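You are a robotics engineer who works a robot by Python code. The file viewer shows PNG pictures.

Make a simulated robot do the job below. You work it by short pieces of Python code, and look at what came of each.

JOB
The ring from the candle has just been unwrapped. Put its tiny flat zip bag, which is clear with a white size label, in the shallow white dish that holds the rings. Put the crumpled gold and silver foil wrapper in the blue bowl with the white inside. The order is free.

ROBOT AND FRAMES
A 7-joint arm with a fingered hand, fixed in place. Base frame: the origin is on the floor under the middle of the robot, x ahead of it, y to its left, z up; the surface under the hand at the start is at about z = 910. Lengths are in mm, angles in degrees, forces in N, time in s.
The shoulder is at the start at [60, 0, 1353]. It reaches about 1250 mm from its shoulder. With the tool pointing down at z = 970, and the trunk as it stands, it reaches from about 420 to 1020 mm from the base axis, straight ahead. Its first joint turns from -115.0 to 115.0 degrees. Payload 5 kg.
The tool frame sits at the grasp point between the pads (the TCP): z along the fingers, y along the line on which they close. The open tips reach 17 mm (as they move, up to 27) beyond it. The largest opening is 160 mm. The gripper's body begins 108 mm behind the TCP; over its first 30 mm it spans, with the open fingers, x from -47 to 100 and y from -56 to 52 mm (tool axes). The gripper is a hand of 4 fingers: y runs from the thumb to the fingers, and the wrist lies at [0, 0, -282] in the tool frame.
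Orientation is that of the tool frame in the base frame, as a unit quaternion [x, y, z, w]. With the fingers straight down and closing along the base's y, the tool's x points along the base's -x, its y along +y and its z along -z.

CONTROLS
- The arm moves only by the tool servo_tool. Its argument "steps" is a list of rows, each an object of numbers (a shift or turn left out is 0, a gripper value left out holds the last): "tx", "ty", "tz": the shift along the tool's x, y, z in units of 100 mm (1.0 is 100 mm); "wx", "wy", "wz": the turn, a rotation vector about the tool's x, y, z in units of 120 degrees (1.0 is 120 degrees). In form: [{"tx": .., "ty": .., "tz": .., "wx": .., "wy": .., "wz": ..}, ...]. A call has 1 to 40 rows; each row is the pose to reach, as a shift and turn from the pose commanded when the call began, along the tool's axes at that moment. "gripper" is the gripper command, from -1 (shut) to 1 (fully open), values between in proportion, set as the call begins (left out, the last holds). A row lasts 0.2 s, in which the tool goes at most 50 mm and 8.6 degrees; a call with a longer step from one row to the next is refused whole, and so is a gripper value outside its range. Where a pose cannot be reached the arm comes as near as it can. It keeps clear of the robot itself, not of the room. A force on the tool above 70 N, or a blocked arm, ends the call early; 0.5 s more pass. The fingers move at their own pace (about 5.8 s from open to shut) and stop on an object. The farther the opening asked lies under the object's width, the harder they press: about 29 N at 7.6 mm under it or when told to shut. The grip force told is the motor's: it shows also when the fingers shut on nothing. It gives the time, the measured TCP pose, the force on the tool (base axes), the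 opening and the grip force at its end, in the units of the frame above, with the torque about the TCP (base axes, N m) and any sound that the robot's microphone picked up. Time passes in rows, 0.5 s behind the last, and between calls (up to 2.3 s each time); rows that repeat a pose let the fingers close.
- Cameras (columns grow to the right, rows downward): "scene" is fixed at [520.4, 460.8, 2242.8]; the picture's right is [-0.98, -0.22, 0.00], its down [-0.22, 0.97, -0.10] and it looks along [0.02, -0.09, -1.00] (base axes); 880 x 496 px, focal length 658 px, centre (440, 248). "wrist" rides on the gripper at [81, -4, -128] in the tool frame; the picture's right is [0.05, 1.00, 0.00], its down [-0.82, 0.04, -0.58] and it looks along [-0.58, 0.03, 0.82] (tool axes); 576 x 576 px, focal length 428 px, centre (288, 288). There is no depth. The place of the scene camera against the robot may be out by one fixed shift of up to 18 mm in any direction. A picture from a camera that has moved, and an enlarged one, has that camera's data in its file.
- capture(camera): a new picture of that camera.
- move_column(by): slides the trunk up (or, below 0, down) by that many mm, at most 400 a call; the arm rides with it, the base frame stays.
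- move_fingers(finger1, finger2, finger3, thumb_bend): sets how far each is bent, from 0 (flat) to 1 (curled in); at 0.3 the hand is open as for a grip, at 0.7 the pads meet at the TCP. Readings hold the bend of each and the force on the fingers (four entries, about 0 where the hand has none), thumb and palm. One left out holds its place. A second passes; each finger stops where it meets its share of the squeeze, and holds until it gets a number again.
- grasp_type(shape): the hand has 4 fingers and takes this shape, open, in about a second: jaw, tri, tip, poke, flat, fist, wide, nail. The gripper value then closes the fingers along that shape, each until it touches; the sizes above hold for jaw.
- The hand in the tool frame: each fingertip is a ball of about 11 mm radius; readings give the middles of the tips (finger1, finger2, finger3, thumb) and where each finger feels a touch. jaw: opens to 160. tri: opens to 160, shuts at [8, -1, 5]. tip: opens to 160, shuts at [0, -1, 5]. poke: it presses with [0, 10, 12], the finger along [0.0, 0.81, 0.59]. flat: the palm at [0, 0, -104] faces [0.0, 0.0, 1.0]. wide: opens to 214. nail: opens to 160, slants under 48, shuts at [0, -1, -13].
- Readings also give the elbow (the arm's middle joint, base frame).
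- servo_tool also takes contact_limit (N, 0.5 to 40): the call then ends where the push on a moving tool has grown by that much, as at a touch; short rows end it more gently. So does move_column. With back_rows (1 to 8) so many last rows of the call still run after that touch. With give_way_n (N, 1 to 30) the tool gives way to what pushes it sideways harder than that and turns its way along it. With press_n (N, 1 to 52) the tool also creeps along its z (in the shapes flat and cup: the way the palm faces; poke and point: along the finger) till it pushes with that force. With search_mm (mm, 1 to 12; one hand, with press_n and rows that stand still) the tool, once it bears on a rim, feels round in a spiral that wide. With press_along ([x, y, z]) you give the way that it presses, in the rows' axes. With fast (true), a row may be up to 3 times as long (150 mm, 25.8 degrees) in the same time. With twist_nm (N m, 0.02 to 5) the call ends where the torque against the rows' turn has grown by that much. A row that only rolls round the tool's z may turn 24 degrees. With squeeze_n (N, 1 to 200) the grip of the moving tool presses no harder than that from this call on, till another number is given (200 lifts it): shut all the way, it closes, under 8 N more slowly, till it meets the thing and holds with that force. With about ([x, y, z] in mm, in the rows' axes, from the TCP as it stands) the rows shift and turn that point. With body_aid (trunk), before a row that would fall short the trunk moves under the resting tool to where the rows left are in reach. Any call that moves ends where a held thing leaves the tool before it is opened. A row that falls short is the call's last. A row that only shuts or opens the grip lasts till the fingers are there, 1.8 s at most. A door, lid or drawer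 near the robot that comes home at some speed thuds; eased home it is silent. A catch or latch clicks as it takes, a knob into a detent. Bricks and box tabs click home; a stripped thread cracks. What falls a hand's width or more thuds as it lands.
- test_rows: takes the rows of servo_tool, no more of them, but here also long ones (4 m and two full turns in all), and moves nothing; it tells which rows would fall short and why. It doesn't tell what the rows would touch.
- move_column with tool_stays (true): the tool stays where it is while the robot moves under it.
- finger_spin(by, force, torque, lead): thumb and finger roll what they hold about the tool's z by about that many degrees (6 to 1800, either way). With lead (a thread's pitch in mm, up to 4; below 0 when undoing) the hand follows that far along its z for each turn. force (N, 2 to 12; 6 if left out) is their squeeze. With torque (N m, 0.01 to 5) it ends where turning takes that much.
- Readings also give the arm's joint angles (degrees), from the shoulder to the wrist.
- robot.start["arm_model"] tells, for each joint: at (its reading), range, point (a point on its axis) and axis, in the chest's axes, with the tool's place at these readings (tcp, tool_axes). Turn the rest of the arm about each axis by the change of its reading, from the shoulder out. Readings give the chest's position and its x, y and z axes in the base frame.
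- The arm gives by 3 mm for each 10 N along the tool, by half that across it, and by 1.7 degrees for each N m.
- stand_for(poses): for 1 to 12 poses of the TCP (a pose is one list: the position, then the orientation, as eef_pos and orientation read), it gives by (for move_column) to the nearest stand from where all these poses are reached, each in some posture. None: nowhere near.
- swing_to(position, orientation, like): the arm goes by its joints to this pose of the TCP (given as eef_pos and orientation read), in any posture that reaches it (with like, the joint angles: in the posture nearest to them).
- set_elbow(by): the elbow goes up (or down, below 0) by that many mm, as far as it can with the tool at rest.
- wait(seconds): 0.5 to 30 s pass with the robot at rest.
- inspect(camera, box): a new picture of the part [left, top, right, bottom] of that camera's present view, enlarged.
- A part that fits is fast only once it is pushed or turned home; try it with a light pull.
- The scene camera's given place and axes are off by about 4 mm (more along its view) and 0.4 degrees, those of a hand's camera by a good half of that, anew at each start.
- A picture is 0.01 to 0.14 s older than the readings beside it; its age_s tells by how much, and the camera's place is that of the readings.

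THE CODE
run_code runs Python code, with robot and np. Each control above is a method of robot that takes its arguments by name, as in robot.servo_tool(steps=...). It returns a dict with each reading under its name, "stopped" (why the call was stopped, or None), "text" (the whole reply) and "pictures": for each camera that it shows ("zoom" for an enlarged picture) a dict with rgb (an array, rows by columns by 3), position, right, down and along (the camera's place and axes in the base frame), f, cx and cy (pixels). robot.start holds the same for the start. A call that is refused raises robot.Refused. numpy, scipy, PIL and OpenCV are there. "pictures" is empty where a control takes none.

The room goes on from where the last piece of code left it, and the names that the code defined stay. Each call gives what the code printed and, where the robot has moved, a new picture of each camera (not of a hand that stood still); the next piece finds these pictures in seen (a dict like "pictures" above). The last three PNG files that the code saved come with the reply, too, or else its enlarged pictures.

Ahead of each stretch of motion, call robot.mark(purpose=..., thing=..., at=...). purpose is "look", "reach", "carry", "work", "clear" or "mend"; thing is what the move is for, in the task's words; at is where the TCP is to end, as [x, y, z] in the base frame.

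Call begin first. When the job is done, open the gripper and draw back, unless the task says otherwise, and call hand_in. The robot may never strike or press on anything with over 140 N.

Request:
begin()

```text
The code runs in /workdir/runs/start0.
time: 0.0
eef_pos: [614.4, 405.1, 1163.5]
orientation: [0.0, 1.0, 0.001, 0.0]
force: [0.9, -0.2, -0.2]
wrist_torque: [0.01, 0.03, -0.02]
opening: 159.8
finger_force: 0.0
shape: jaw
bend: [0.3, 0.3, 0.3, 0.3]
finger forces: [0.0, 0.0, 0.0, 0.1, 0.0, 0.0]
fingertips: [[30.1, 90.9, 7.8], [0.2, 89.7, 6.5], [-30.1, 89.4, 6.9], [0.5, -92.2, 4.8]]
joint angles: [-41.6, 35.8, -7.4, 98.4, 6.0, 46.2, -58.6]
elbow: [309.3, 213.6, 1732.6]
trunk travel left (down, up): [-708.0, 282.0]
chest position: [0.1, -0.5, 1352.5]
chest axes: [[1.0, 0.0004, -0.0001], [-0.0004, 1.0, -0.0003], [0.0001, 0.0003, 1.0]]
at 0 s; pictures: scene, wrist
```

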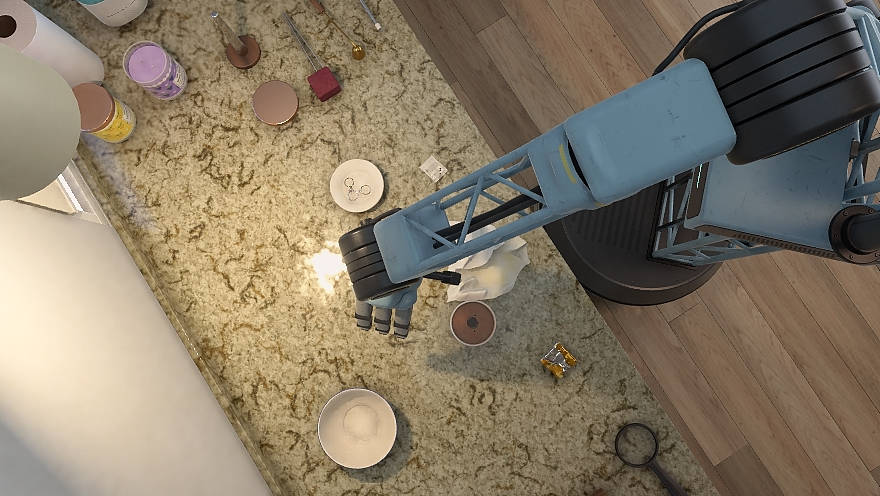

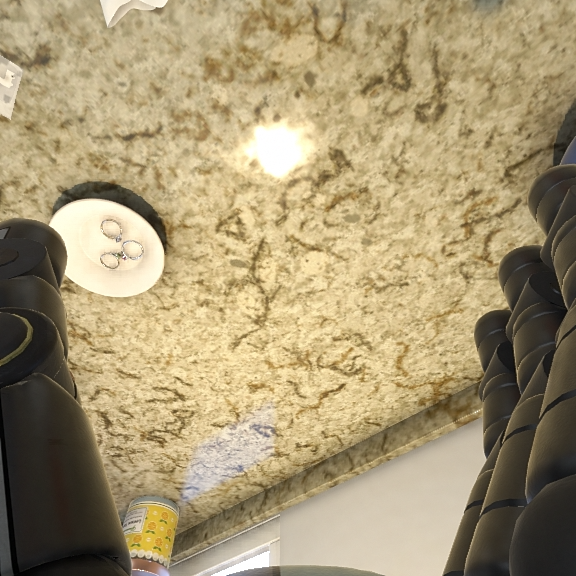

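```python
from PIL import Image
print(robot.start.keys())
for k,v in robot.start.items():
    if k not in('pictures',): print(k, v)
for c,p in robot.start['pictures'].items():
    print(c,{k:v for k,v in p.items() if k!='rgb'})
Z={}
for n,b in dict(bag=[403,138,463,198],foil=[528,330,588,390],bowl=[300,370,420,490]).items():
    r=robot.inspect(camera='scene',box=b)
    Z[n]=r['pictures']['zoom']
    print(n,{k:v for k,v in Z[n].items() if k!='rgb'},Z[n]['rgb'].shape)
    Image.fromarray(Z[n]['rgb']).save(n+'.png')
```

```text
dict_keys(['stopped', 'text', 'time', 'eef_pos', 'orientation', 'force', 'wrist_torque', 'opening', 'finger_force', 'shape', 'bend', 'finger forces', 'fingertips', 'joint angles', 'elbow', 'trunk travel left (down, up)', 'chest position', 'chest axes', 'pictures', 'arm_model'])
stopped None
text time: 0.0
eef_pos: [614.4, 405.1, 1163.5]
orientation: [0.0, 1.0, 0.001, 0.0]
force: [0.9, -0.2, -0.2]
wrist_torque: [0.01, 0.03, -0.02]
opening: 159.8
finger_force: 0.0
shape: jaw
bend: [0.3, 0.3, 0.3, 0.3]
finger forces: [0.0, 0.0, 0.0, 0.1, 0.0, 0.0]
fingertips: [[30.1, 90.9, 7.8], [0.2, 89.7, 6.5], [-30.1, 89.4, 6.9], [0.5, -92.2, 4.8]]
joint angles: [-41.6, 35.8, -7.4, 98.4, 6.0, 46.2, -58.6]
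elbow: [309.3, 213.6, 1732.6]
trunk travel left (down, up): [-708.0, 282.0]
chest position: [0.1, -0.5, 1352.5]
chest axes: [[1.0, 0.0004, -0.0001], [-0.0004, 1.0, -0.0003], [0.0001, 0.0003, 1.0]]
time 0.0
eef_pos [614.4, 405.1, 1163.5]
orientation [0.0, 1.0, 0.001, 0.0]
force [0.9, -0.2, -0.2]
wrist_torque [0.01, 0.03, -0.02]
opening 159.8
finger_force 0.0
shape jaw
bend [0.3, 0.3, 0.3, 0.3]
finger forces [0.0, 0.0, 0.0, 0.1, 0.0, 0.0]
fingertips [[30.1, 90.9, 7.8], [0.2, 89.7, 6.5], [-30.1, 89.4, 6.9], [0.5, -92.2, 4.8]]
joint angles [-41.6, 35.8, -7.4, 98.4, 6.0, 46.2, -58.6]
elbow [309.3, 213.6, 1732.6]
trunk travel left (down, up) [-708.0, 282.0]
chest position [0.1, -0.5, 1352.5]
chest axes [[1.0, 0.0004, -0.0001], [-0.0004, 1.0, -0.0003], [0.0001, 0.0003, 1.0]]
arm_model {'at': [-41.65, 35.76, -7.44, 98.37, 5.99, 46.25, -58.57], 'range': [[-112.0, 112.0], [-18.0, 155.0], [-147.0, 147.0], [2.0, 147.0], [-164.0, 164.0], [-115.0, 115.0], [-172.0, 172.0]], 'point': [[59.9, -0.3, -99.9], [59.9, -0.4, 0.1], [125.3, 57.8, 121.6], [307.6, 212.3, 380.2], [421.5, 287.2, 309.3], [614.6, 405.3, 92.7], [614.7, 405.3, 22.7]], 'axis': [[0.0001, 0.0003, -1.0], [-0.6645, 0.7472, 0.0002], [0.4366, 0.3882, 0.8116], [-0.5804, 0.8108, -0.0755], [0.6165, 0.3769, -0.6913], [-0.5217, 0.8531, -0.0001], [0.0004, 0.0001, -1.0]], 'slides': [False, False, False, False, False, False, False], 'tcp': [614.8, 405.4, -189.0], 'tool_axes': [[-1.0, -0.0003, -0.0004], [-0.0003, 1.0, 0.0001], [0.0004, 0.0001, -1.0]]}
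scene {'position': array([ 520.4,  460.8, 2242.8]), 'right': array([-0.9759, -0.2184,  0.    ]), 'down': array([-0.2174,  0.9713, -0.0968]), 'along': array([ 0.0212, -0.0945, -0.9953]), 'f': 657.7, 'cx': 440.0, 'cy': 248.0, 'age_s': 0.115}
wrist {'position': array([ 533.2,  402.6, 1292.6]), 'right': array([-5.280e-02,  9.986e-01,  9.000e-04]), 'down': array([0.8159, 0.0425, 0.5766]), 'along': array([ 0.5758,  0.0311, -0.8171]), 'f': 428.3, 'cx': 288.0, 'cy': 288.0, 'age_s': 0.12}
bag {'position': array([ 520.4,  460.8, 2242.8]), 'right': array([-0.9759, -0.2184,  0.    ]), 'down': array([-0.2174,  0.9713, -0.0968]), 'along': array([ 0.0212, -0.0945, -0.9953]), 'f': 5437.4, 'cx': 497.9, 'cy': 909.3, 'age_s': 0.115} (496, 880, 3)
foil {'position': array([ 520.4,  460.8, 2242.8]), 'right': array([-0.9759, -0.2184,  0.    ]), 'down': array([-0.2174,  0.9713, -0.0968]), 'along': array([ 0.0212, -0.0945, -0.9953]), 'f': 5437.4, 'cx': -535.5, 'cy': -677.9, 'age_s': 0.115} (496, 880, 3)
bowl {'position': array([ 520.4,  460.8, 2242.8]), 'right': array([-0.9759, -0.2184,  0.    ]), 'down': array([-0.2174,  0.9713, -0.0968]), 'along': array([ 0.0212, -0.0945, -0.9953]), 'f': 2718.7, 'cx': 770.7, 'cy': -504.3, 'age_s': 0.115} (496, 880, 3)
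at 0 s; pictures: bag.png, foil.png, bowl.png
```

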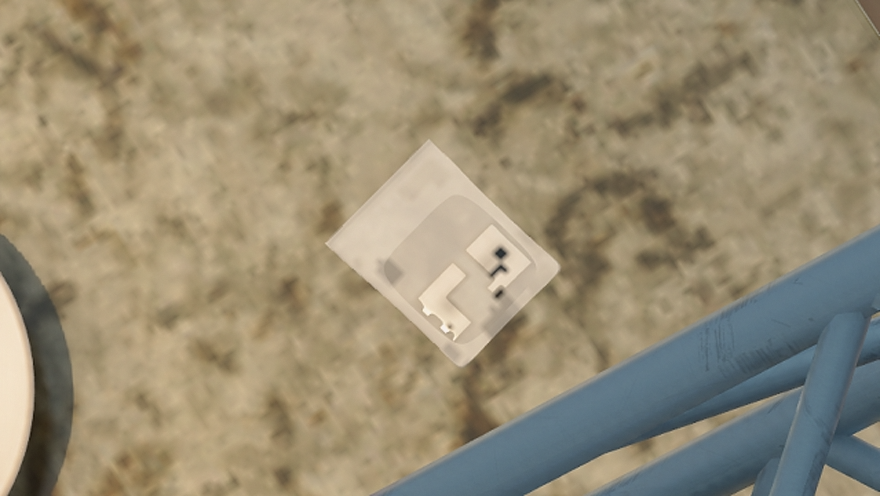

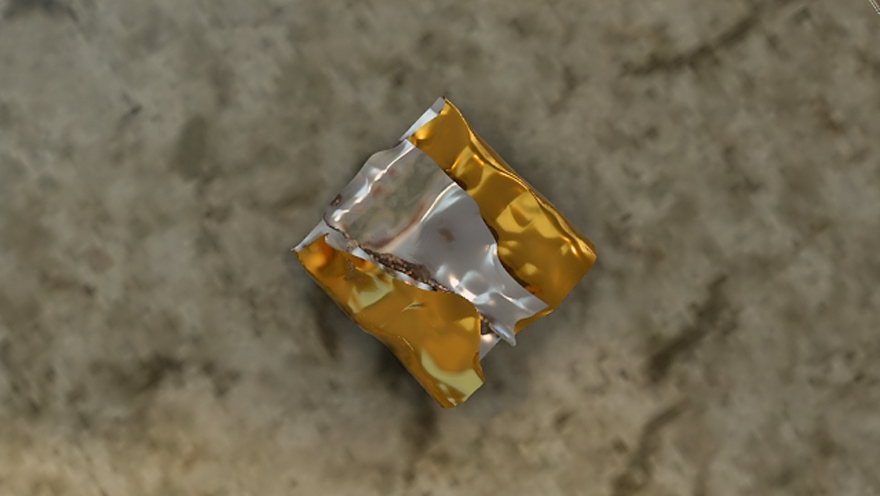

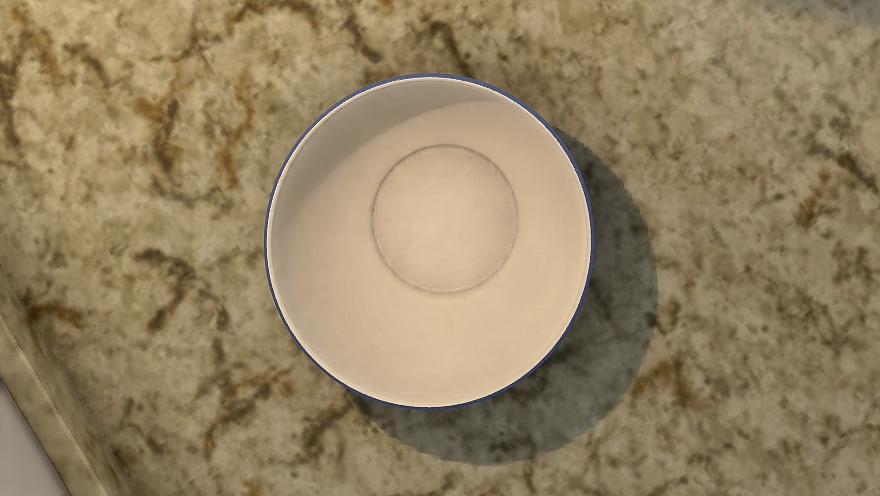

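```python
from scipy.spatial.transform import Rotation as Rot, Slerp
def ray(p,u,v):
    d=np.array(p['along'])+np.array(p['right'])*(u-p['cx'])/p['f']+np.array(p['down'])*(v-p['cy'])/p['f']
    return np.array(p['position'],float),d/np.linalg.norm(d)
def hit(p,u,v,z=910):
    o,d=ray(p,u,v); return o+d*(z-o[2])/d[2]
def proj(p,X):
    d=np.array(X,float)-p['position']; zz=d@p['along']
    return np.array([p['cx']+p['f']*(d@p['right'])/zz,p['cy']+p['f']*(d@p['down'])/zz])
def tri(rs):
    A=np.zeros((3,3));b=np.zeros(3)
    for o,d in rs:
        M=np.eye(3)-np.outer(d,d);A+=M;b+=M@o
    X=np.linalg.solve(A,b)
    return X,[round(float(np.linalg.norm(np.cross(X-o,d))),2) for o,d in rs]
def zoom(n,cam,b):
    r=robot.inspect(camera=cam,box=[int(x) for x in b]);Z[n]=r['pictures']['zoom']
    Image.fromarray(Z[n]['rgb']).save(n+'.png');return Z[n]
np.set_printoptions(precision=2,suppress=True)
B=np.array([hit(Z['bag'],*q,912) for q in [(429,139),(563,268),(462,369),(326,243)]])
print(B,B.mean(0),[np.linalg.norm(B[i]-B[i-1]) for i in range(4)])
F=np.array([hit(Z['foil'],*q,920) for q in [(444,97),(598,255),(451,410),(293,250)]])
print(F,F.mean(0),[np.linalg.norm(F[i]-F[i-1]) for i in range(4)])
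print(hit(Z['bowl'],429,241,980),hit(Z['bowl'],445,219,917),hit(Z['bowl'],264,241,980))
zoom('dish','scene',[322,150,392,220])
zoom('wdish','wrist',[40,175,180,315])
zoom('wbag','wrist',[0,35,100,135])
```

```text
[[607.66 149.88 912.  ]
 [567.95 174.49 912.  ]
 [586.89 204.85 912.  ]
 [626.89 181.2  912.  ]] [597.35 177.61 912.  ] [np.float64(36.75263195234455), np.float64(46.72028945443275), np.float64(35.77977294686251), np.float64(46.46792237406461)]
[[277.12 466.8  920.  ]
 [233.41 495.6  920.  ]
 [260.51 539.3  920.  ]
 [305.21 510.45 920.  ]] [269.06 503.04 920.  ] [np.float64(51.90141095486638), np.float64(52.343942212513085), np.float64(51.41849612650037), np.float64(53.204806661497265)]
[624.53 707.   980.  ] [624.63 707.61 917.  ] [697.72 723.38 980.  ]
at 0 s; pictures: dish.png, wdish.png, wbag.png
```

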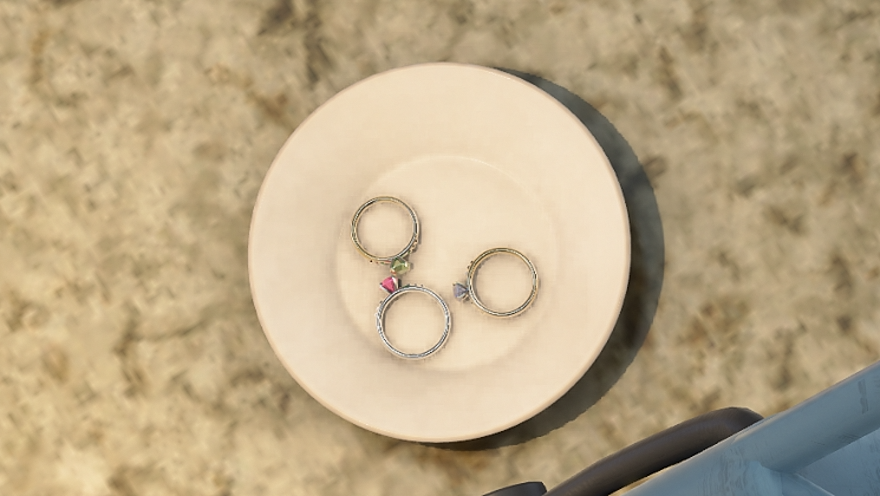

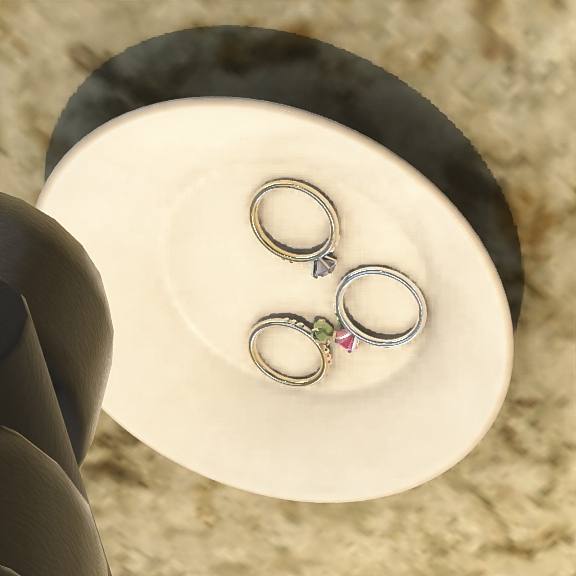

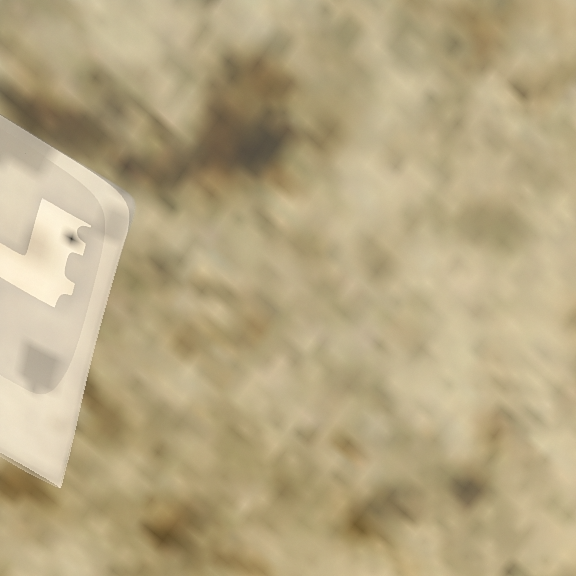

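```python
for z in (910,912,915):
    print(z,hit(Z['wbag'],61,488,z),hit(Z['bag'],326,243,z),hit(Z['wbag'],137,197,z),hit(Z['bag'],462,369,z))
for a,b in [((295,219),(503,283)),((380,306),(413,322)),((289,349),(385,229))]:
    print(hit(Z['wdish'],*a,917),hit(Z['dish'],*b,917),tri([ray(Z['wdish'],*a),ray(Z['dish'],*b)]))
import cv2
def ortho(p,x0,x1,y0,y1,z,s=1.0):
    xs=np.arange(x1,x0,-1/s);ys=np.arange(y0,y1,1/s)
    X,Y=np.meshgrid(xs,ys)
    D=np.stack([X,Y,np.full_like(X,z)],-1)-p['position']
    zz=D@p['along']
    u=p['cx']+p['f']*(D@p['right'])/zz;v=p['cy']+p['f']*(D@p['down'])/zz
    return cv2.remap(p['rgb'],(u-.5).astype(np.float32),(v-.5).astype(np.float32),cv2.INTER_LINEAR)
S0=robot.start['pictures']['scene'];W0=robot.start['pictures']['wrist']
a=ortho(S0,150,950,50,850,910);b=ortho(W0,150,950,50,850,910)
Image.fromarray(np.hstack([a,b])).save('o.png')
zoom('mid','scene',[420,215,620,395]);
```

```text
910 [639.25 170.9  910.  ] [627.05 180.78 910.  ] [599.1  193.92 910.  ] [586.99 204.47 910.  ]
912 [638.69 172.11 912.  ] [626.89 181.2  912.  ] [598.76 195.01 912.  ] [586.89 204.85 912.  ]
915 [637.86 173.93 915.  ] [626.65 181.83 915.  ] [598.24 196.65 915.  ] [586.74 205.43 915.  ]
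[735.52 241.2  917.  ] [722.4  251.69 917.  ] (array([716.71, 256.86, 952.45]), [0.51, 0.51])
[758.46 257.63 917.  ] [745.09 268.44 917.  ] (array([738.59, 272.13, 951.24]), [1.45, 1.45])
[772.09 233.06 917.  ] [759.25 243.76 917.  ] (array([753.16, 247.84, 947.64]), [1.1, 1.1])
at 0 s; pictures: o.png, mid.png
```

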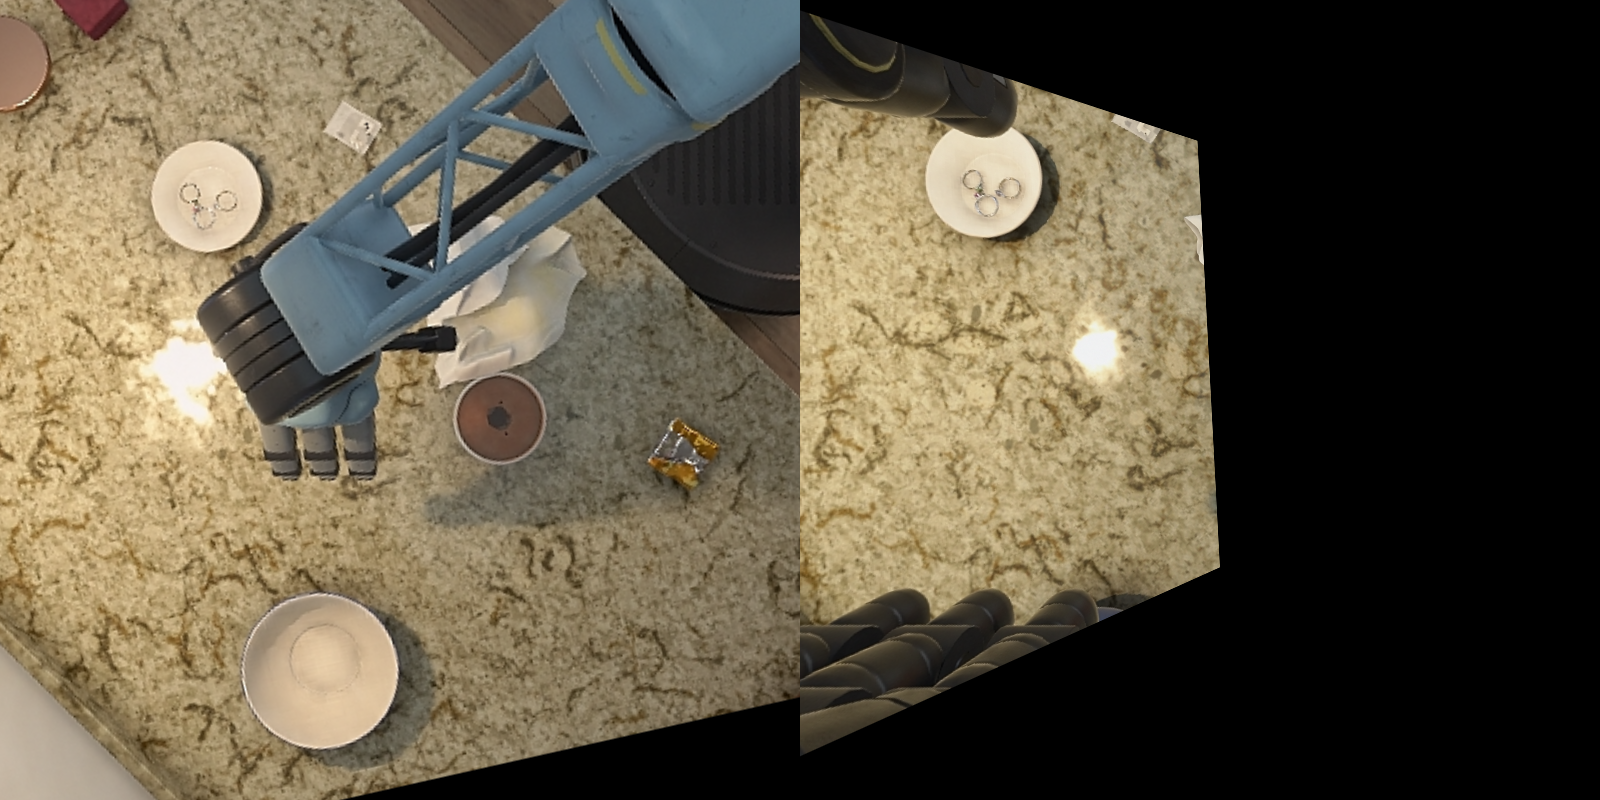

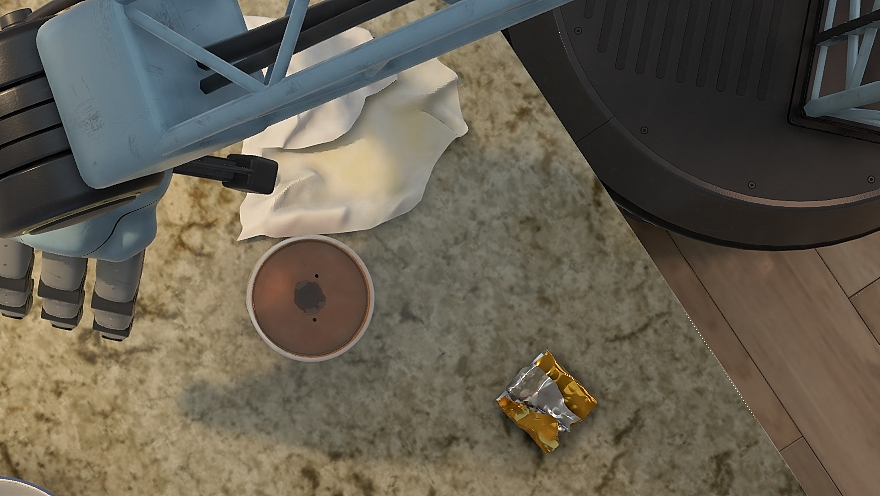

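```python
def Rdown(yaw):
    # yaw = heading of tool y in the base frame (deg), tool z down
    y=np.array([np.cos(np.radians(yaw)),np.sin(np.radians(yaw)),0]);z=np.array([0,0,-1.]);x=np.cross(y,z)
    return Rot.from_matrix(np.stack([x,y,z],1))
last=robot.start
def rows_for(poses,p0=None,R0=None):
    p0=np.array(last['eef_pos']) if p0 is None else np.array(p0,float)
    R0=Rot.from_quat(last['orientation']) if R0 is None else R0
    out=[]
    for p,R in poses:
        t=R0.inv().apply(np.array(p,float)-p0)/100; w=np.degrees((R0.inv()*R).as_rotvec())/120
        out.append(dict(tx=float(t[0]),ty=float(t[1]),tz=float(t[2]),wx=float(w[0]),wy=float(w[1]),wz=float(w[2])))
    return out
def path(ctrl,R1,n,p0=None,R0=None,rot=(0,1)):
    # Bezier through control points, eased timing by arc length
    from math import comb
    p0=np.array(last['eef_pos']) if p0 is None else np.array(p0,float)
    R0=Rot.from_quat(last['orientation']) if R0 is None else R0
    C=np.array([p0]+[np.array(c,float) for c in ctrl]);m=len(C)-1
    t=np.linspace(0,1,500)
    P=sum(comb(m,i)*((t**i)*(1-t)**(m-i))[:,None]*C[i] for i in range(m+1))
    L=np.r_[0,np.cumsum(np.linalg.norm(np.diff(P,axis=0),axis=1))];L/=max(L[-1],1e-9)
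    sl=Slerp([0,1],Rot.concatenate([R0,R1]));out=[]
    for k in range(1,n+1):
        s=k/n; s=0.25*s+0.75*(3*s*s-2*s**3)
        out.append((np.array([np.interp(s,L,P[:,j]) for j in range(3)]),sl(float(np.clip((s-rot[0])/(rot[1]-rot[0]),0,1)))))
    return out
def go(poses,**kw):
    global last
    last=robot.servo_tool(steps=rows_for(poses),**kw);print(last['text']);return last
def match(pa,pb,c,z,h=35,m=22,s=2):
    a=ortho(pa,c[0]-h,c[0]+h,c[1]-h,c[1]+h,z,s);b=ortho(pb,c[0]-h-m,c[0]+h+m,c[1]-h-m,c[1]+h+m,z,s)
    g=lambda im:(lambda q:cv2.GaussianBlur(q,(0,0),1.5)-cv2.GaussianBlur(q,(0,0),12))(cv2.cvtColor(im,cv2.COLOR_RGB2GRAY).astype(np.float32))
    r=cv2.matchTemplate(g(b),g(a),cv2.TM_CCOEFF_NORMED);_,mx,_,l=cv2.minMaxLoc(r)
    return np.array([-(l[0]/s-m),l[1]/s-m]),round(mx,2)
for c in [(620,560),(720,540),(830,480),(850,330),(860,230),(950,300),(650,220),(930,450)]:
    print(c,match(S0,W0,c,910))
q=lambda y:list(Rdown(y).as_quat())
for p,y in [([609,168,915],58.5),([755,237,950],58.5),([281,493,920],58),([281,493,920],147),([281,493,920],238),([637,697,980],58),([637,697,980],147)]:
    print(p,y,robot.stand_for(poses=[p+q(y)])['text'])
print(robot.test_rows(steps=rows_for(path([[609,168,1130],[609,168,990]],Rdown(58.5),16)))['text'])
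```

```text
(620, 560) (array([14., -9.]), 0.87)
(720, 540) (array([14. , -9.5]), 0.97)
(830, 480) (array([ 14. , -10.5]), 0.9)
(850, 330) (array([ 13. , -10.5]), 0.95)
(860, 230) (array([ 13., -11.]), 0.96)
(950, 300) (array([ 13.5, -11.5]), 0.97)
(650, 220) (array([ 12.5, -10. ]), 0.92)
(930, 450) (array([ 14., -11.]), 0.98)
[609, 168, 915] 58.5 by: 0.0
[755, 237, 950] 58.5 by: 0.0
[281, 493, 920] 58 by: 0.0
[281, 493, 920] 147 by: 0.0
[281, 493, 920] 238 by: 0.0
[637, 697, 980] 58 by: 0.0
[637, 697, 980] 147 by: 0.0
every row is in reach
fingertips at the last pose, as now bent (base frame): [[631.0, 261.0, 983.0], [657.0, 245.0, 984.0], [682.0, 229.0, 984.0], [562.0, 90.0, 987.0]]
at 0 s; pictures: scene, wrist
```

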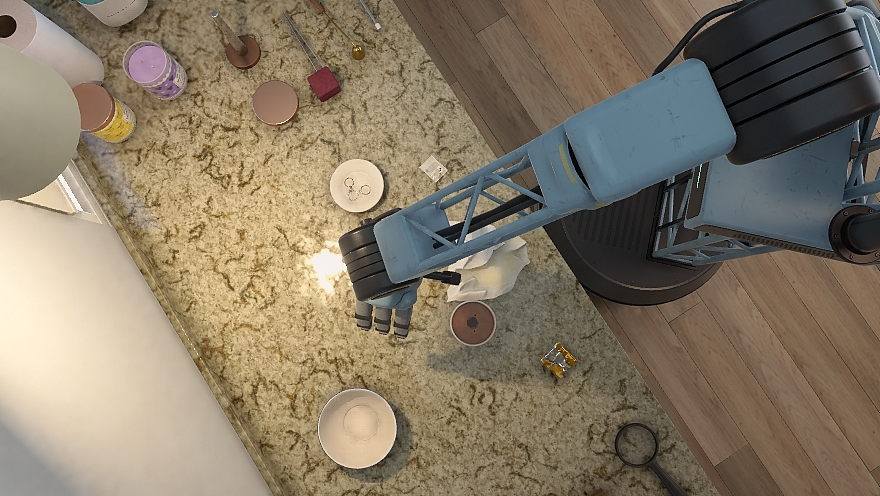

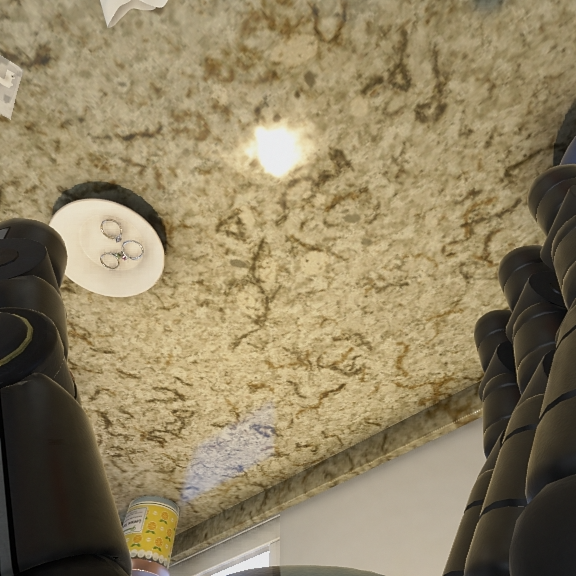

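```python
robot.mark(purpose='reach',thing='tiny clear zip bag',at=[609,168,927])
last=robot.grasp_type(shape='nail');print(last['text'])
go(path([[609,168,1110],[609,168,975]],Rdown(58.5),19),gripper=-1+2*46/160);
```

```text
time: 0.9
eef_pos: [614.6, 404.9, 1163.5]
orientation: [0.0, 1.0, 0.001, 0.0]
force: [-0.5, 0.4, 0.1]
wrist_torque: [-0.04, 0.01, 0.01]
opening: 159.8
finger_force: 0.1
shape: nail
bend: [0.01, 0.3, 0.01, 0.25]
finger forces: [0.0, 0.0, 0.0, 0.0, 0.1, 0.0]
fingertips: [[28.9, 124.2, -13.4], [0.2, 89.7, 6.5], [-29.6, 123.4, -14.2], [0.5, -93.5, 4.0]]
joint angles: [-41.6, 35.8, -7.4, 98.4, 6.0, 46.2, -58.6]
elbow: [309.3, 213.6, 1732.6]
trunk travel left (down, up): [-708.0, 282.0]
chest position: [0.1, -0.6, 1352.5]
chest axes: [[1.0, -0.0001, -0.0001], [0.0001, 1.0, -0.0002], [0.0001, 0.0002, 1.0]]
time: 5.1
eef_pos: [608.7, 168.2, 974.0]
orientation: [0.27, 0.963, 0.0, -0.001]
force: [-0.1, 0.8, 0.0]
wrist_torque: [0.01, 0.03, 0.03]
opening: 47.7
finger_force: 0.1
shape: nail
bend: [0.02, 0.63, 0.02, 0.46]
finger forces: [0.1, 0.0, 0.0, 0.0, 0.0, 0.0]
fingertips: [[29.7, 122.8, -13.6], [0.7, 33.7, -11.6], [-30.2, 123.8, -13.2], [0.1, -36.1, -14.2]]
joint angles: [-24.4, 45.1, -9.0, 116.1, 18.7, 20.2, -58.2]
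elbow: [411.2, 151.8, 1672.1]
joints allow a turn about the tool's z of: [270.0, -190.0]
trunk travel left (down, up): [-708.0, 282.0]
chest position: [0.3, -0.8, 1352.7]
chest axes: [[1.0, 0.0, -0.0002], [0.0, 1.0, 0.0], [0.0002, 0.0, 1.0]]
at 5 s; pictures: scene, wrist
```

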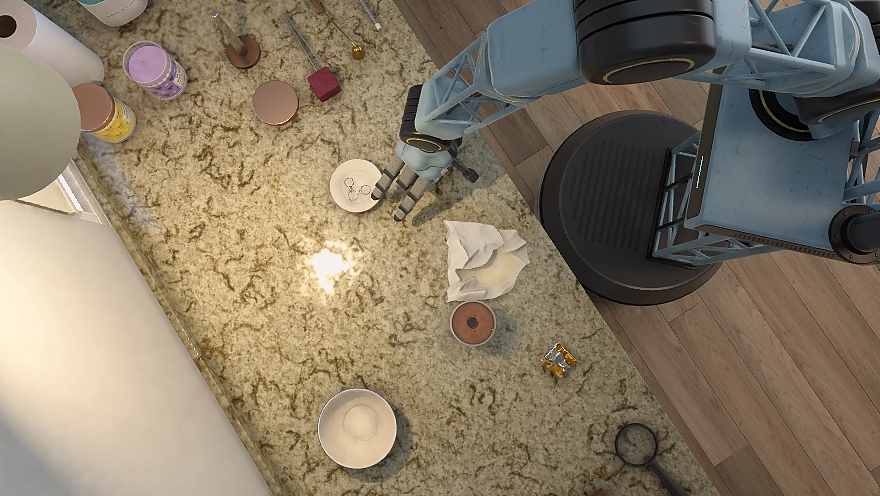

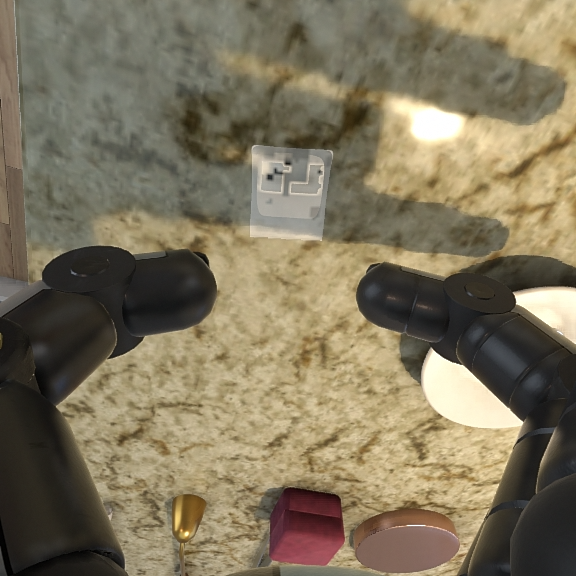

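```python
W1=seen['wrist'];S1=seen['scene']
print({k:v for k,v in W1.items() if k!='rgb'})
zoom('wbag1','wrist',[232,132,352,252])
zoom('wdish1','wrist',[396,260,576,440])
zoom('wtips1','wrist',[160,170,420,430])
for z in (904,907,910,913,916):
    print(z,[match(W0,W1,c,z,h=18,m=10,s=4) for c in [(650,210),(600,235),(680,170),(640,260),(590,260)]])
```

```text
{'position': array([ 538.6,  205.4, 1103.5]), 'right': array([0.48, 0.88, 0.  ]), 'down': array([ 0.72, -0.39,  0.58]), 'along': array([ 0.51, -0.27, -0.82]), 'f': 428.3, 'cx': 288.0, 'cy': 288.0, 'age_s': 0.139}
904 [(array([2.75, 1.5 ]), 0.72), (array([2.25, 2.25]), 0.48), (array([3.25, 2.75]), 0.29), (array([3.25, 1.75]), 0.91), (array([3., 2.]), 0.42)]
907 [(array([2., 0.]), 0.68), (array([2.  , 0.25]), 0.46), (array([2.25, 1.25]), 0.27), (array([ 2.25, -0.25]), 0.92), (array([2.5, 0. ]), 0.43)]
910 [(array([ 1.25, -1.75]), 0.68), (array([ 1.5, -1.5]), 0.44), (array([ 1.25, -0.5 ]), 0.2), (array([ 1.5, -2. ]), 0.93), (array([ 2., -2.]), 0.45)]
913 [(array([ 0.5 , -3.25]), 0.67), (array([ 1.25, -3.25]), 0.43), (array([ 0.25, -1.5 ]), 0.21), (array([ 0.75, -4.  ]), 0.93), (array([ 1.75, -4.  ]), 0.45)]
916 [(array([-0.5 , -4.75]), 0.63), (array([ 0.75, -5.  ]), 0.45), (array([-1. , -2.5]), 0.21), (array([-0.25, -6.  ]), 0.91), (array([ 1.25, -5.75]), 0.45)]
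at 5 s; pictures: wbag1.png, wdish1.png, wtips1.png
```

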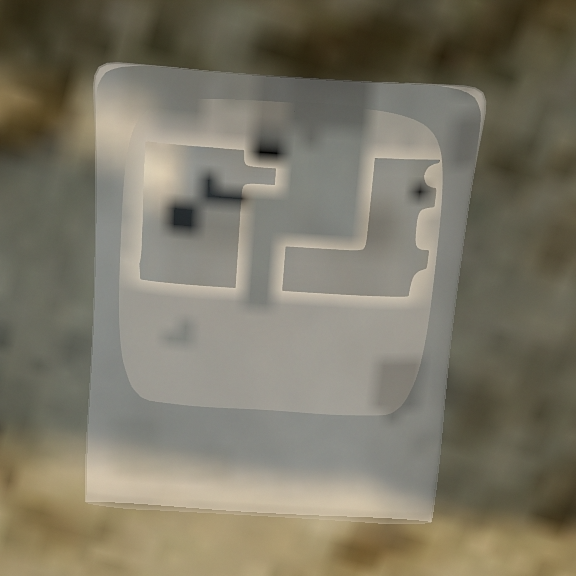

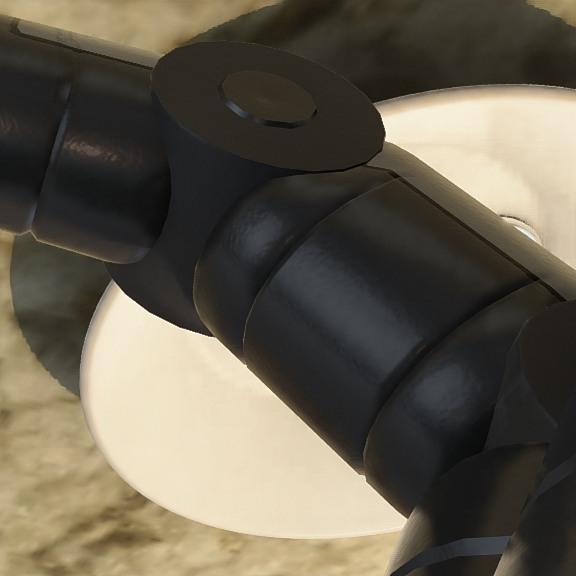

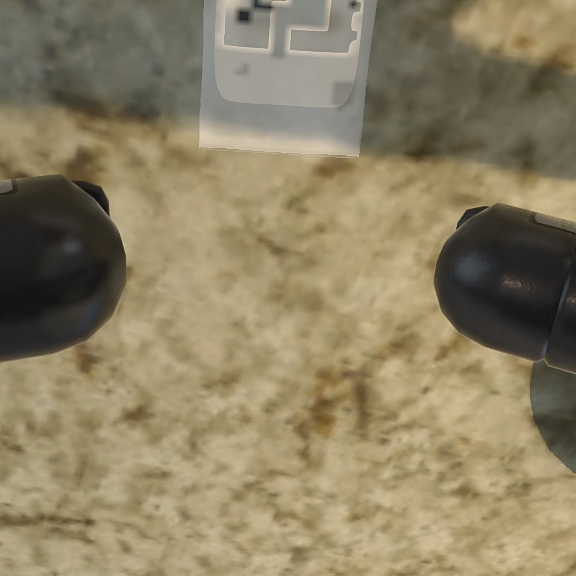

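```python
Rn=Rot.from_quat(last['orientation']);pn=np.array(last['eef_pos'])
for z in (908,910,912):
    B=np.array([hit(Z['wbag1'],*q,z) for q in [(95,62),(488,86),(432,521),(85,502)]])
    print(z,B.mean(0),[round(np.linalg.norm(B[i]-B[i-1]),1) for i in range(4)]);print(Rn.inv().apply(B-pn))
def circ(P):
    A=np.c_[2*P[:,:2],np.ones(len(P))];b=(P[:,:2]**2).sum(1);s=np.linalg.lstsq(A,b,rcond=None)[0]
    return s[:2],np.sqrt(s[2]+s[0]**2+s[1]**2)
for z in (920,925,930,935):
    print(z,circ(np.array([hit(Z['wdish1'],*q,z) for q in [(110,282),(80,385),(120,473),(200,520),(320,539),(400,530),(385,100),(520,83)]])),
      circ(np.array([hit(Z['wdish'],*q,z) for q in [(37,203),(100,130),(220,96),(400,158),(514,350),(470,460),(340,502),(200,472),(105,405)]])),
      circ(np.array([hit(Z['dish'],*q,z) for q in [(248,252),(440,62),(631,252),(440,442)]])))
# where do the fingertips show?
for t in last['fingertips']:
    print(t,proj(Z['wtips1'],pn+Rn.apply(t)),pn+Rn.apply(t))
for u,v in [(105,195),(463,218),(126,268),(435,282)]:
    print([Rn.inv().apply(hit(Z['wtips1'],u,v,974+dz)-pn) for dz in (0,3,13)])
```

```text
908 [612.   166.48 908.  ] [np.float64(46.8), np.float64(37.2), np.float64(46.9), np.float64(37.4)]
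[[ 19.78 -17.88  66.05]
 [ 19.39  19.33  66.03]
 [-27.49  18.53  65.94]
 [-27.05 -18.86  65.96]]
910 [611.25 166.87 910.  ] [np.float64(46.4), np.float64(36.8), np.float64(46.4), np.float64(37.0)]
[[ 20.39 -17.75  64.05]
 [ 20.01  19.08  64.03]
 [-26.4   18.29  63.94]
 [-25.96 -18.72  63.96]]
912 [610.5  167.27 912.  ] [np.float64(45.9), np.float64(36.5), np.float64(45.9), np.float64(36.6)]
[[ 21.   -17.61  62.05]
 [ 20.62  18.84  62.03]
 [-25.3   18.05  61.94]
 [-24.87 -18.57  61.96]]
920 (array([769.84, 239.74]), np.float64(59.09811379514918)) (array([760.59, 233.72]), np.float64(56.98577507737172)) (array([741.9 , 247.14]), np.float64(55.292459588282505))
925 (array([763.54, 238.8 ]), np.float64(57.48781096693542)) (array([757.54, 235.98]), np.float64(56.22107063456328)) (array([741.06, 247.95]), np.float64(55.08346178215219))
930 (array([757.24, 237.86]), np.float64(55.87750813873945)) (array([754.49, 238.25]), np.float64(55.45636619176682)) (array([740.22, 248.76]), np.float64(54.874463976028174))
935 (array([750.94, 236.93]), np.float64(54.26720531053852)) (array([751.44, 240.52]), np.float64(54.691661748972194)) (array([739.39, 249.56]), np.float64(54.66546616990525))
[29.7, 122.8, -13.6] [1215.26  104.18] [647.2  288.53 987.59]
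[0.7, 33.7, -11.6] [511.51 246.97] [625.64 197.35 985.58]
[-30.2, 123.8, -13.2] [1002.64  423.21] [698.88 258.25 987.07]
[0.1, -36.1, -14.2] [ 41.22 240.79] [589.87 137.41 988.22]
[array([ -0.37, -28.99,   0.01]), array([  1.48, -28.43,  -2.98]), array([  7.64, -26.56, -12.97])]
[array([-1.83, 28.58, -0.02]), array([ 0.06, 27.8 , -3.01]), array([  6.33,  25.23, -13.  ])]
[array([-14.53, -26.3 ,  -0.01]), array([-12.35, -25.8 ,  -3.01]), array([ -5.09, -24.14, -13.  ])]
[array([-14.84,  25.88,  -0.04]), array([-12.65,  25.17,  -3.04]), array([ -5.37,  22.81, -13.02])]
at 5 s; pictures: none, as the robot has not moved
```

```python
robot.mark(purpose='reach',thing='tiny clear zip bag',at=[609.3,168.2,910])
go(path([[609.3,168.2,915.5]],Rdown(65.5),7,rot=(0,0.6)));
zoom('wtips2','wrist',[180,160,400,380]);
```

```text
time: 6.8
eef_pos: [612.0, 168.3, 917.0]
orientation: [0.215, 0.977, -0.001, 0.002]
force: [0.1, 0.0, 0.5]
wrist_torque: [-0.02, 0.02, -0.01]
opening: 47.7
finger_force: 0.1
shape: nail
bend: [0.02, 0.63, 0.02, 0.46]
finger forces: [0.0, 0.0, 0.0, 0.0, 0.0, 0.0]
fingertips: [[29.7, 122.8, -13.6], [0.7, 33.7, -11.6], [-30.2, 123.8, -13.2], [0.1, -36.1, -14.2]]
joint angles: [-21.7, 51.2, -5.5, 114.1, 16.1, 15.2, -62.6]
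elbow: [449.2, 152.4, 1629.8]
joints allow a turn about the tool's z of: [280.0, -180.0]
trunk travel left (down, up): [-708.0, 282.0]
chest position: [0.3, -0.5, 1352.7]
chest axes: [[1.0, 0.0, -0.0002], [0.0, 1.0, -0.0003], [0.0002, 0.0003, 1.0]]
at 7 s; pictures: scene, wrist, wtips2.png
```

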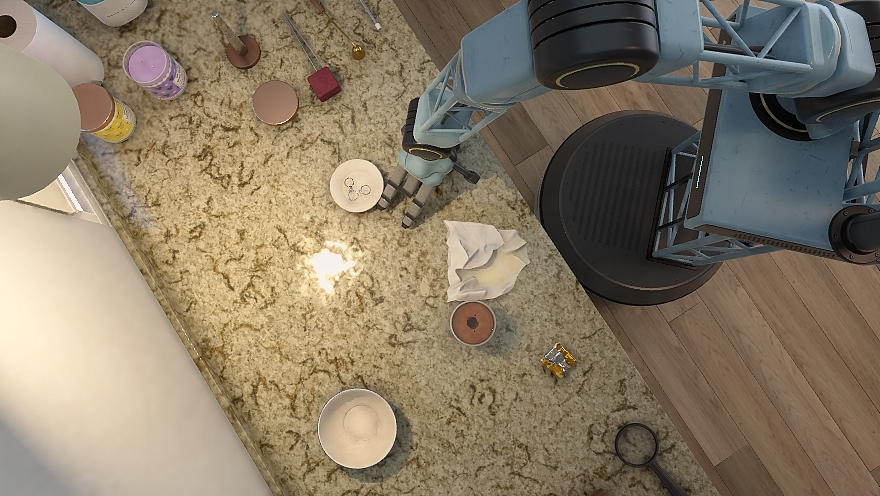

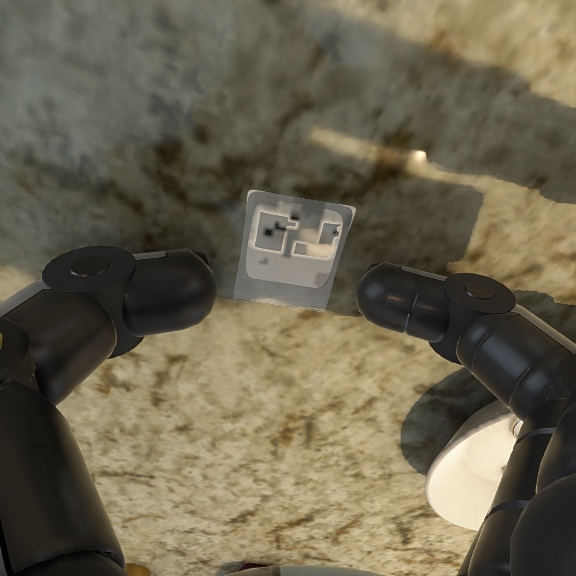

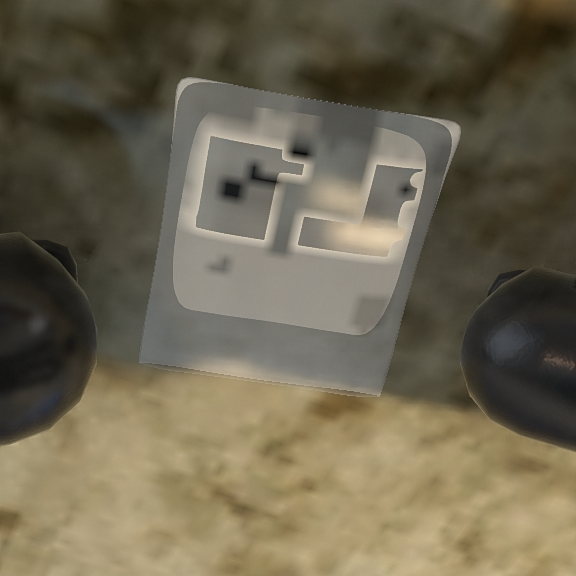

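```python
Rn=Rot.from_quat(last['orientation']);pn=np.array(last['eef_pos'])
c2=[(178,75),(463,121),(380,396),(139,364)];c1=[(95,62),(488,86),(432,521),(85,502)]
for z in (908,910,912):
    B=np.array([hit(Z['wtips2'],*q,z) for q in c2])
    print(z,B.mean(0),[round(np.linalg.norm(B[i]-B[i-1]),1) for i in range(4)],Rn.inv().apply(B.mean(0)-pn))
for a,b in zip(c1,c2): print(tri([ray(Z['wbag1'],*a),ray(Z['wtips2'],*b)]))
zoom('s2','scene',[340,150,460,240]);
```

```text
908 [612.   169.14 908.  ] [np.float64(47.3), np.float64(37.8), np.float64(47.2), np.float64(37.6)] [0.4  0.77 9.  ]
910 [610.87 169.58 910.  ] [np.float64(46.6), np.float64(37.3), np.float64(46.5), np.float64(37.1)] [1.6  0.7  6.99]
912 [609.74 170.02 912.  ] [np.float64(45.9), np.float64(36.7), np.float64(45.8), np.float64(36.5)] [2.8  0.62 4.99]
(array([583.84, 163.18, 902.49]), [1.13, 1.13])
(array([600.06, 196.5 , 912.8 ]), [1.46, 1.46])
(array([641.16, 171.35, 908.91]), [1.39, 1.39])
(array([622.97, 138.57, 906.23]), [1.15, 1.15])
at 7 s; pictures: s2.png
```

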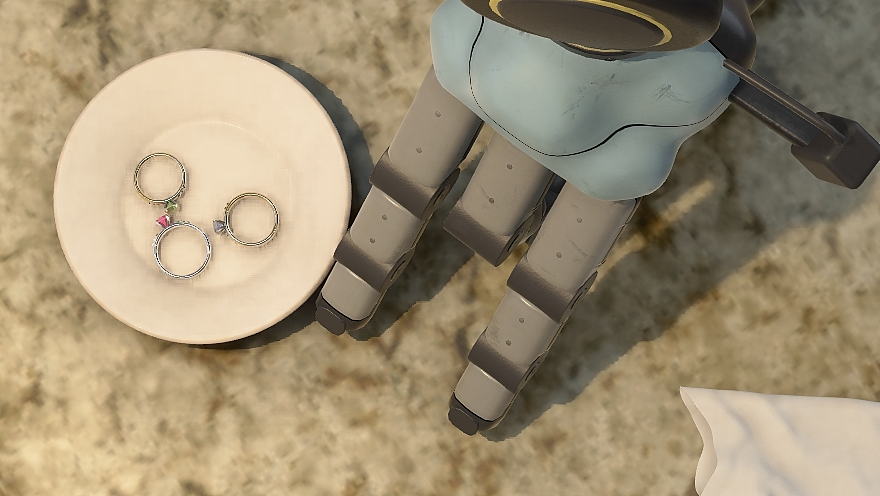

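```python
last=robot.servo_tool(steps=[dict(tx=0.025,ty=0.007)]+[dict(tx=0.03,ty=0.008)]*5,press_n=3);print(last['text'])
zoom('wtips3','wrist',[180,160,400,380]);zoom('s3','scene',[340,150,460,240]);
```

```text
time: 8.5
eef_pos: [608.5, 170.1, 910.9]
orientation: [0.215, 0.977, -0.001, 0.002]
force: [0.8, -0.2, -0.4]
mean force: [0.1, -0.12, 0.0]
wrist_torque: [0.0, -0.03, 0.0]
opening: 47.7
finger_force: 0.1
shape: nail
bend: [0.02, 0.63, 0.02, 0.46]
finger forces: [0.0, 0.1, 0.0, 0.1, 0.0, 0.0]
fingertips: [[29.7, 122.8, -13.6], [0.7, 33.7, -11.6], [-30.2, 123.8, -13.2], [0.1, -36.1, -14.2]]
joint angles: [-21.7, 51.8, -5.2, 114.2, 16.2, 14.5, -62.4]
elbow: [451.5, 151.2, 1627.1]
joints allow a turn about the tool's z of: [280.0, -180.0]
trunk travel left (down, up): [-708.0, 282.0]
chest position: [0.2, -0.6, 1352.7]
chest axes: [[1.0, 0.0, -0.0001], [0.0, 1.0, -0.0002], [0.0001, 0.0002, 1.0]]
at 9 s; pictures: scene, wrist, wtips3.png, s3.png
```

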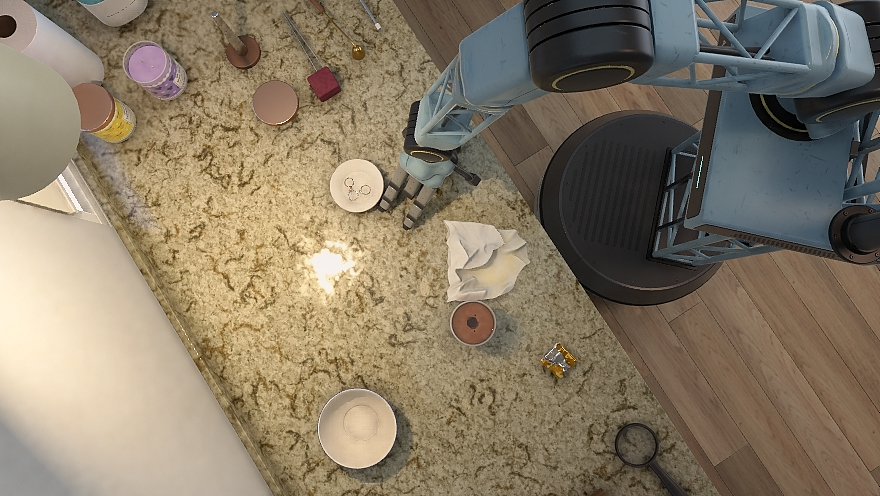

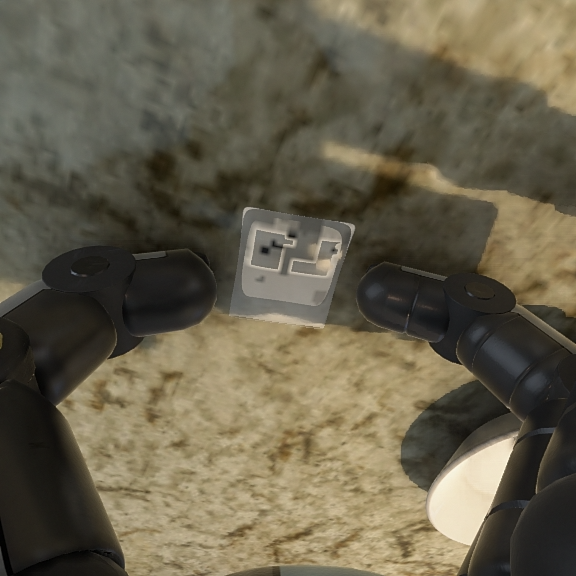

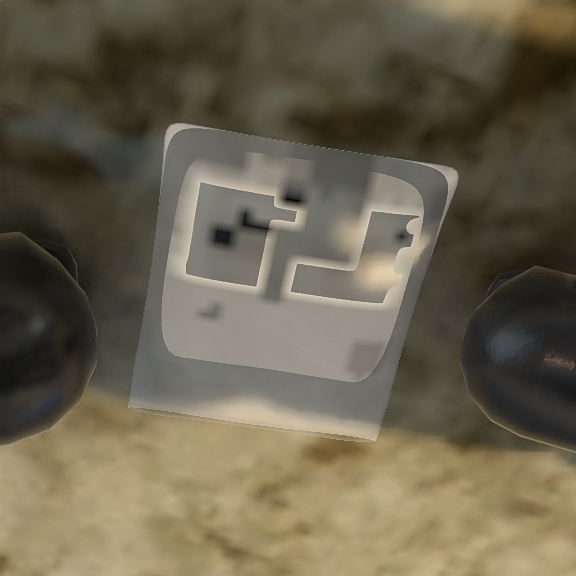

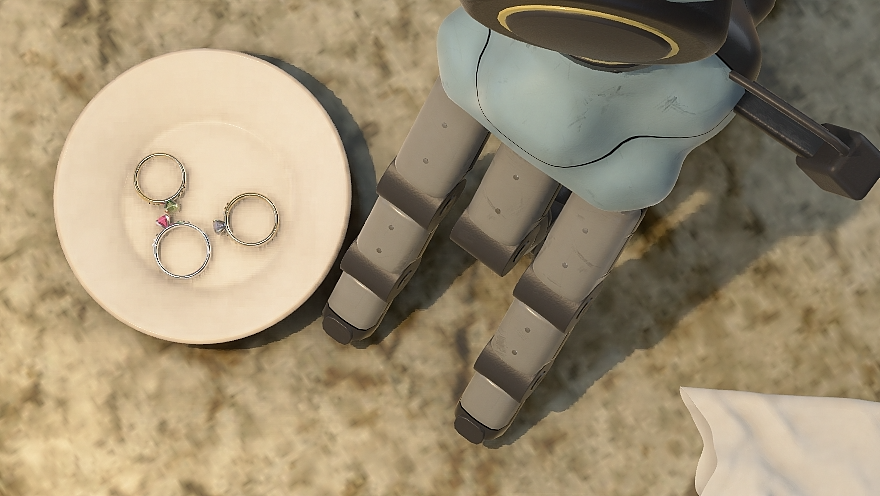

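```python
last=robot.servo_tool(steps=[dict(tz=0)]*5,press_n=3);print(last['text'])
```

```text
time: 9.7
eef_pos: [609.1, 171.0, 907.9]
orientation: [0.215, 0.977, 0.0, 0.002]
force: [-1.2, -0.2, 2.5]
mean force: [0.15, -0.09, 0.92]
wrist_torque: [0.02, -0.02, 0.01]
opening: 47.3
finger_force: 0.0
shape: nail
bend: [0.02, 0.63, 0.02, 0.46]
finger forces: [0.0, 1.6, 0.0, 0.0, 1.2, 0.0]
fingertips: [[29.7, 122.8, -13.6], [0.7, 33.7, -11.6], [-30.2, 123.8, -13.2], [0.1, -36.1, -14.2]]
touch: [-, [3.0, 27.8, -0.6], -, [2.0, -33.1, -0.8]]
joint angles: [-21.6, 52.1, -5.2, 114.0, 16.2, 14.4, -62.4]
elbow: [450.8, 148.5, 1626.1]
joints allow a turn about the tool's z of: [280.0, -180.0]
trunk travel left (down, up): [-708.0, 282.0]
chest position: [0.0, -0.7, 1352.7]
chest axes: [[1.0, 0.0, 0.0], [0.0, 1.0, -0.0002], [0.0, 0.0002, 1.0]]
at 10 s; pictures: scene, wrist
```

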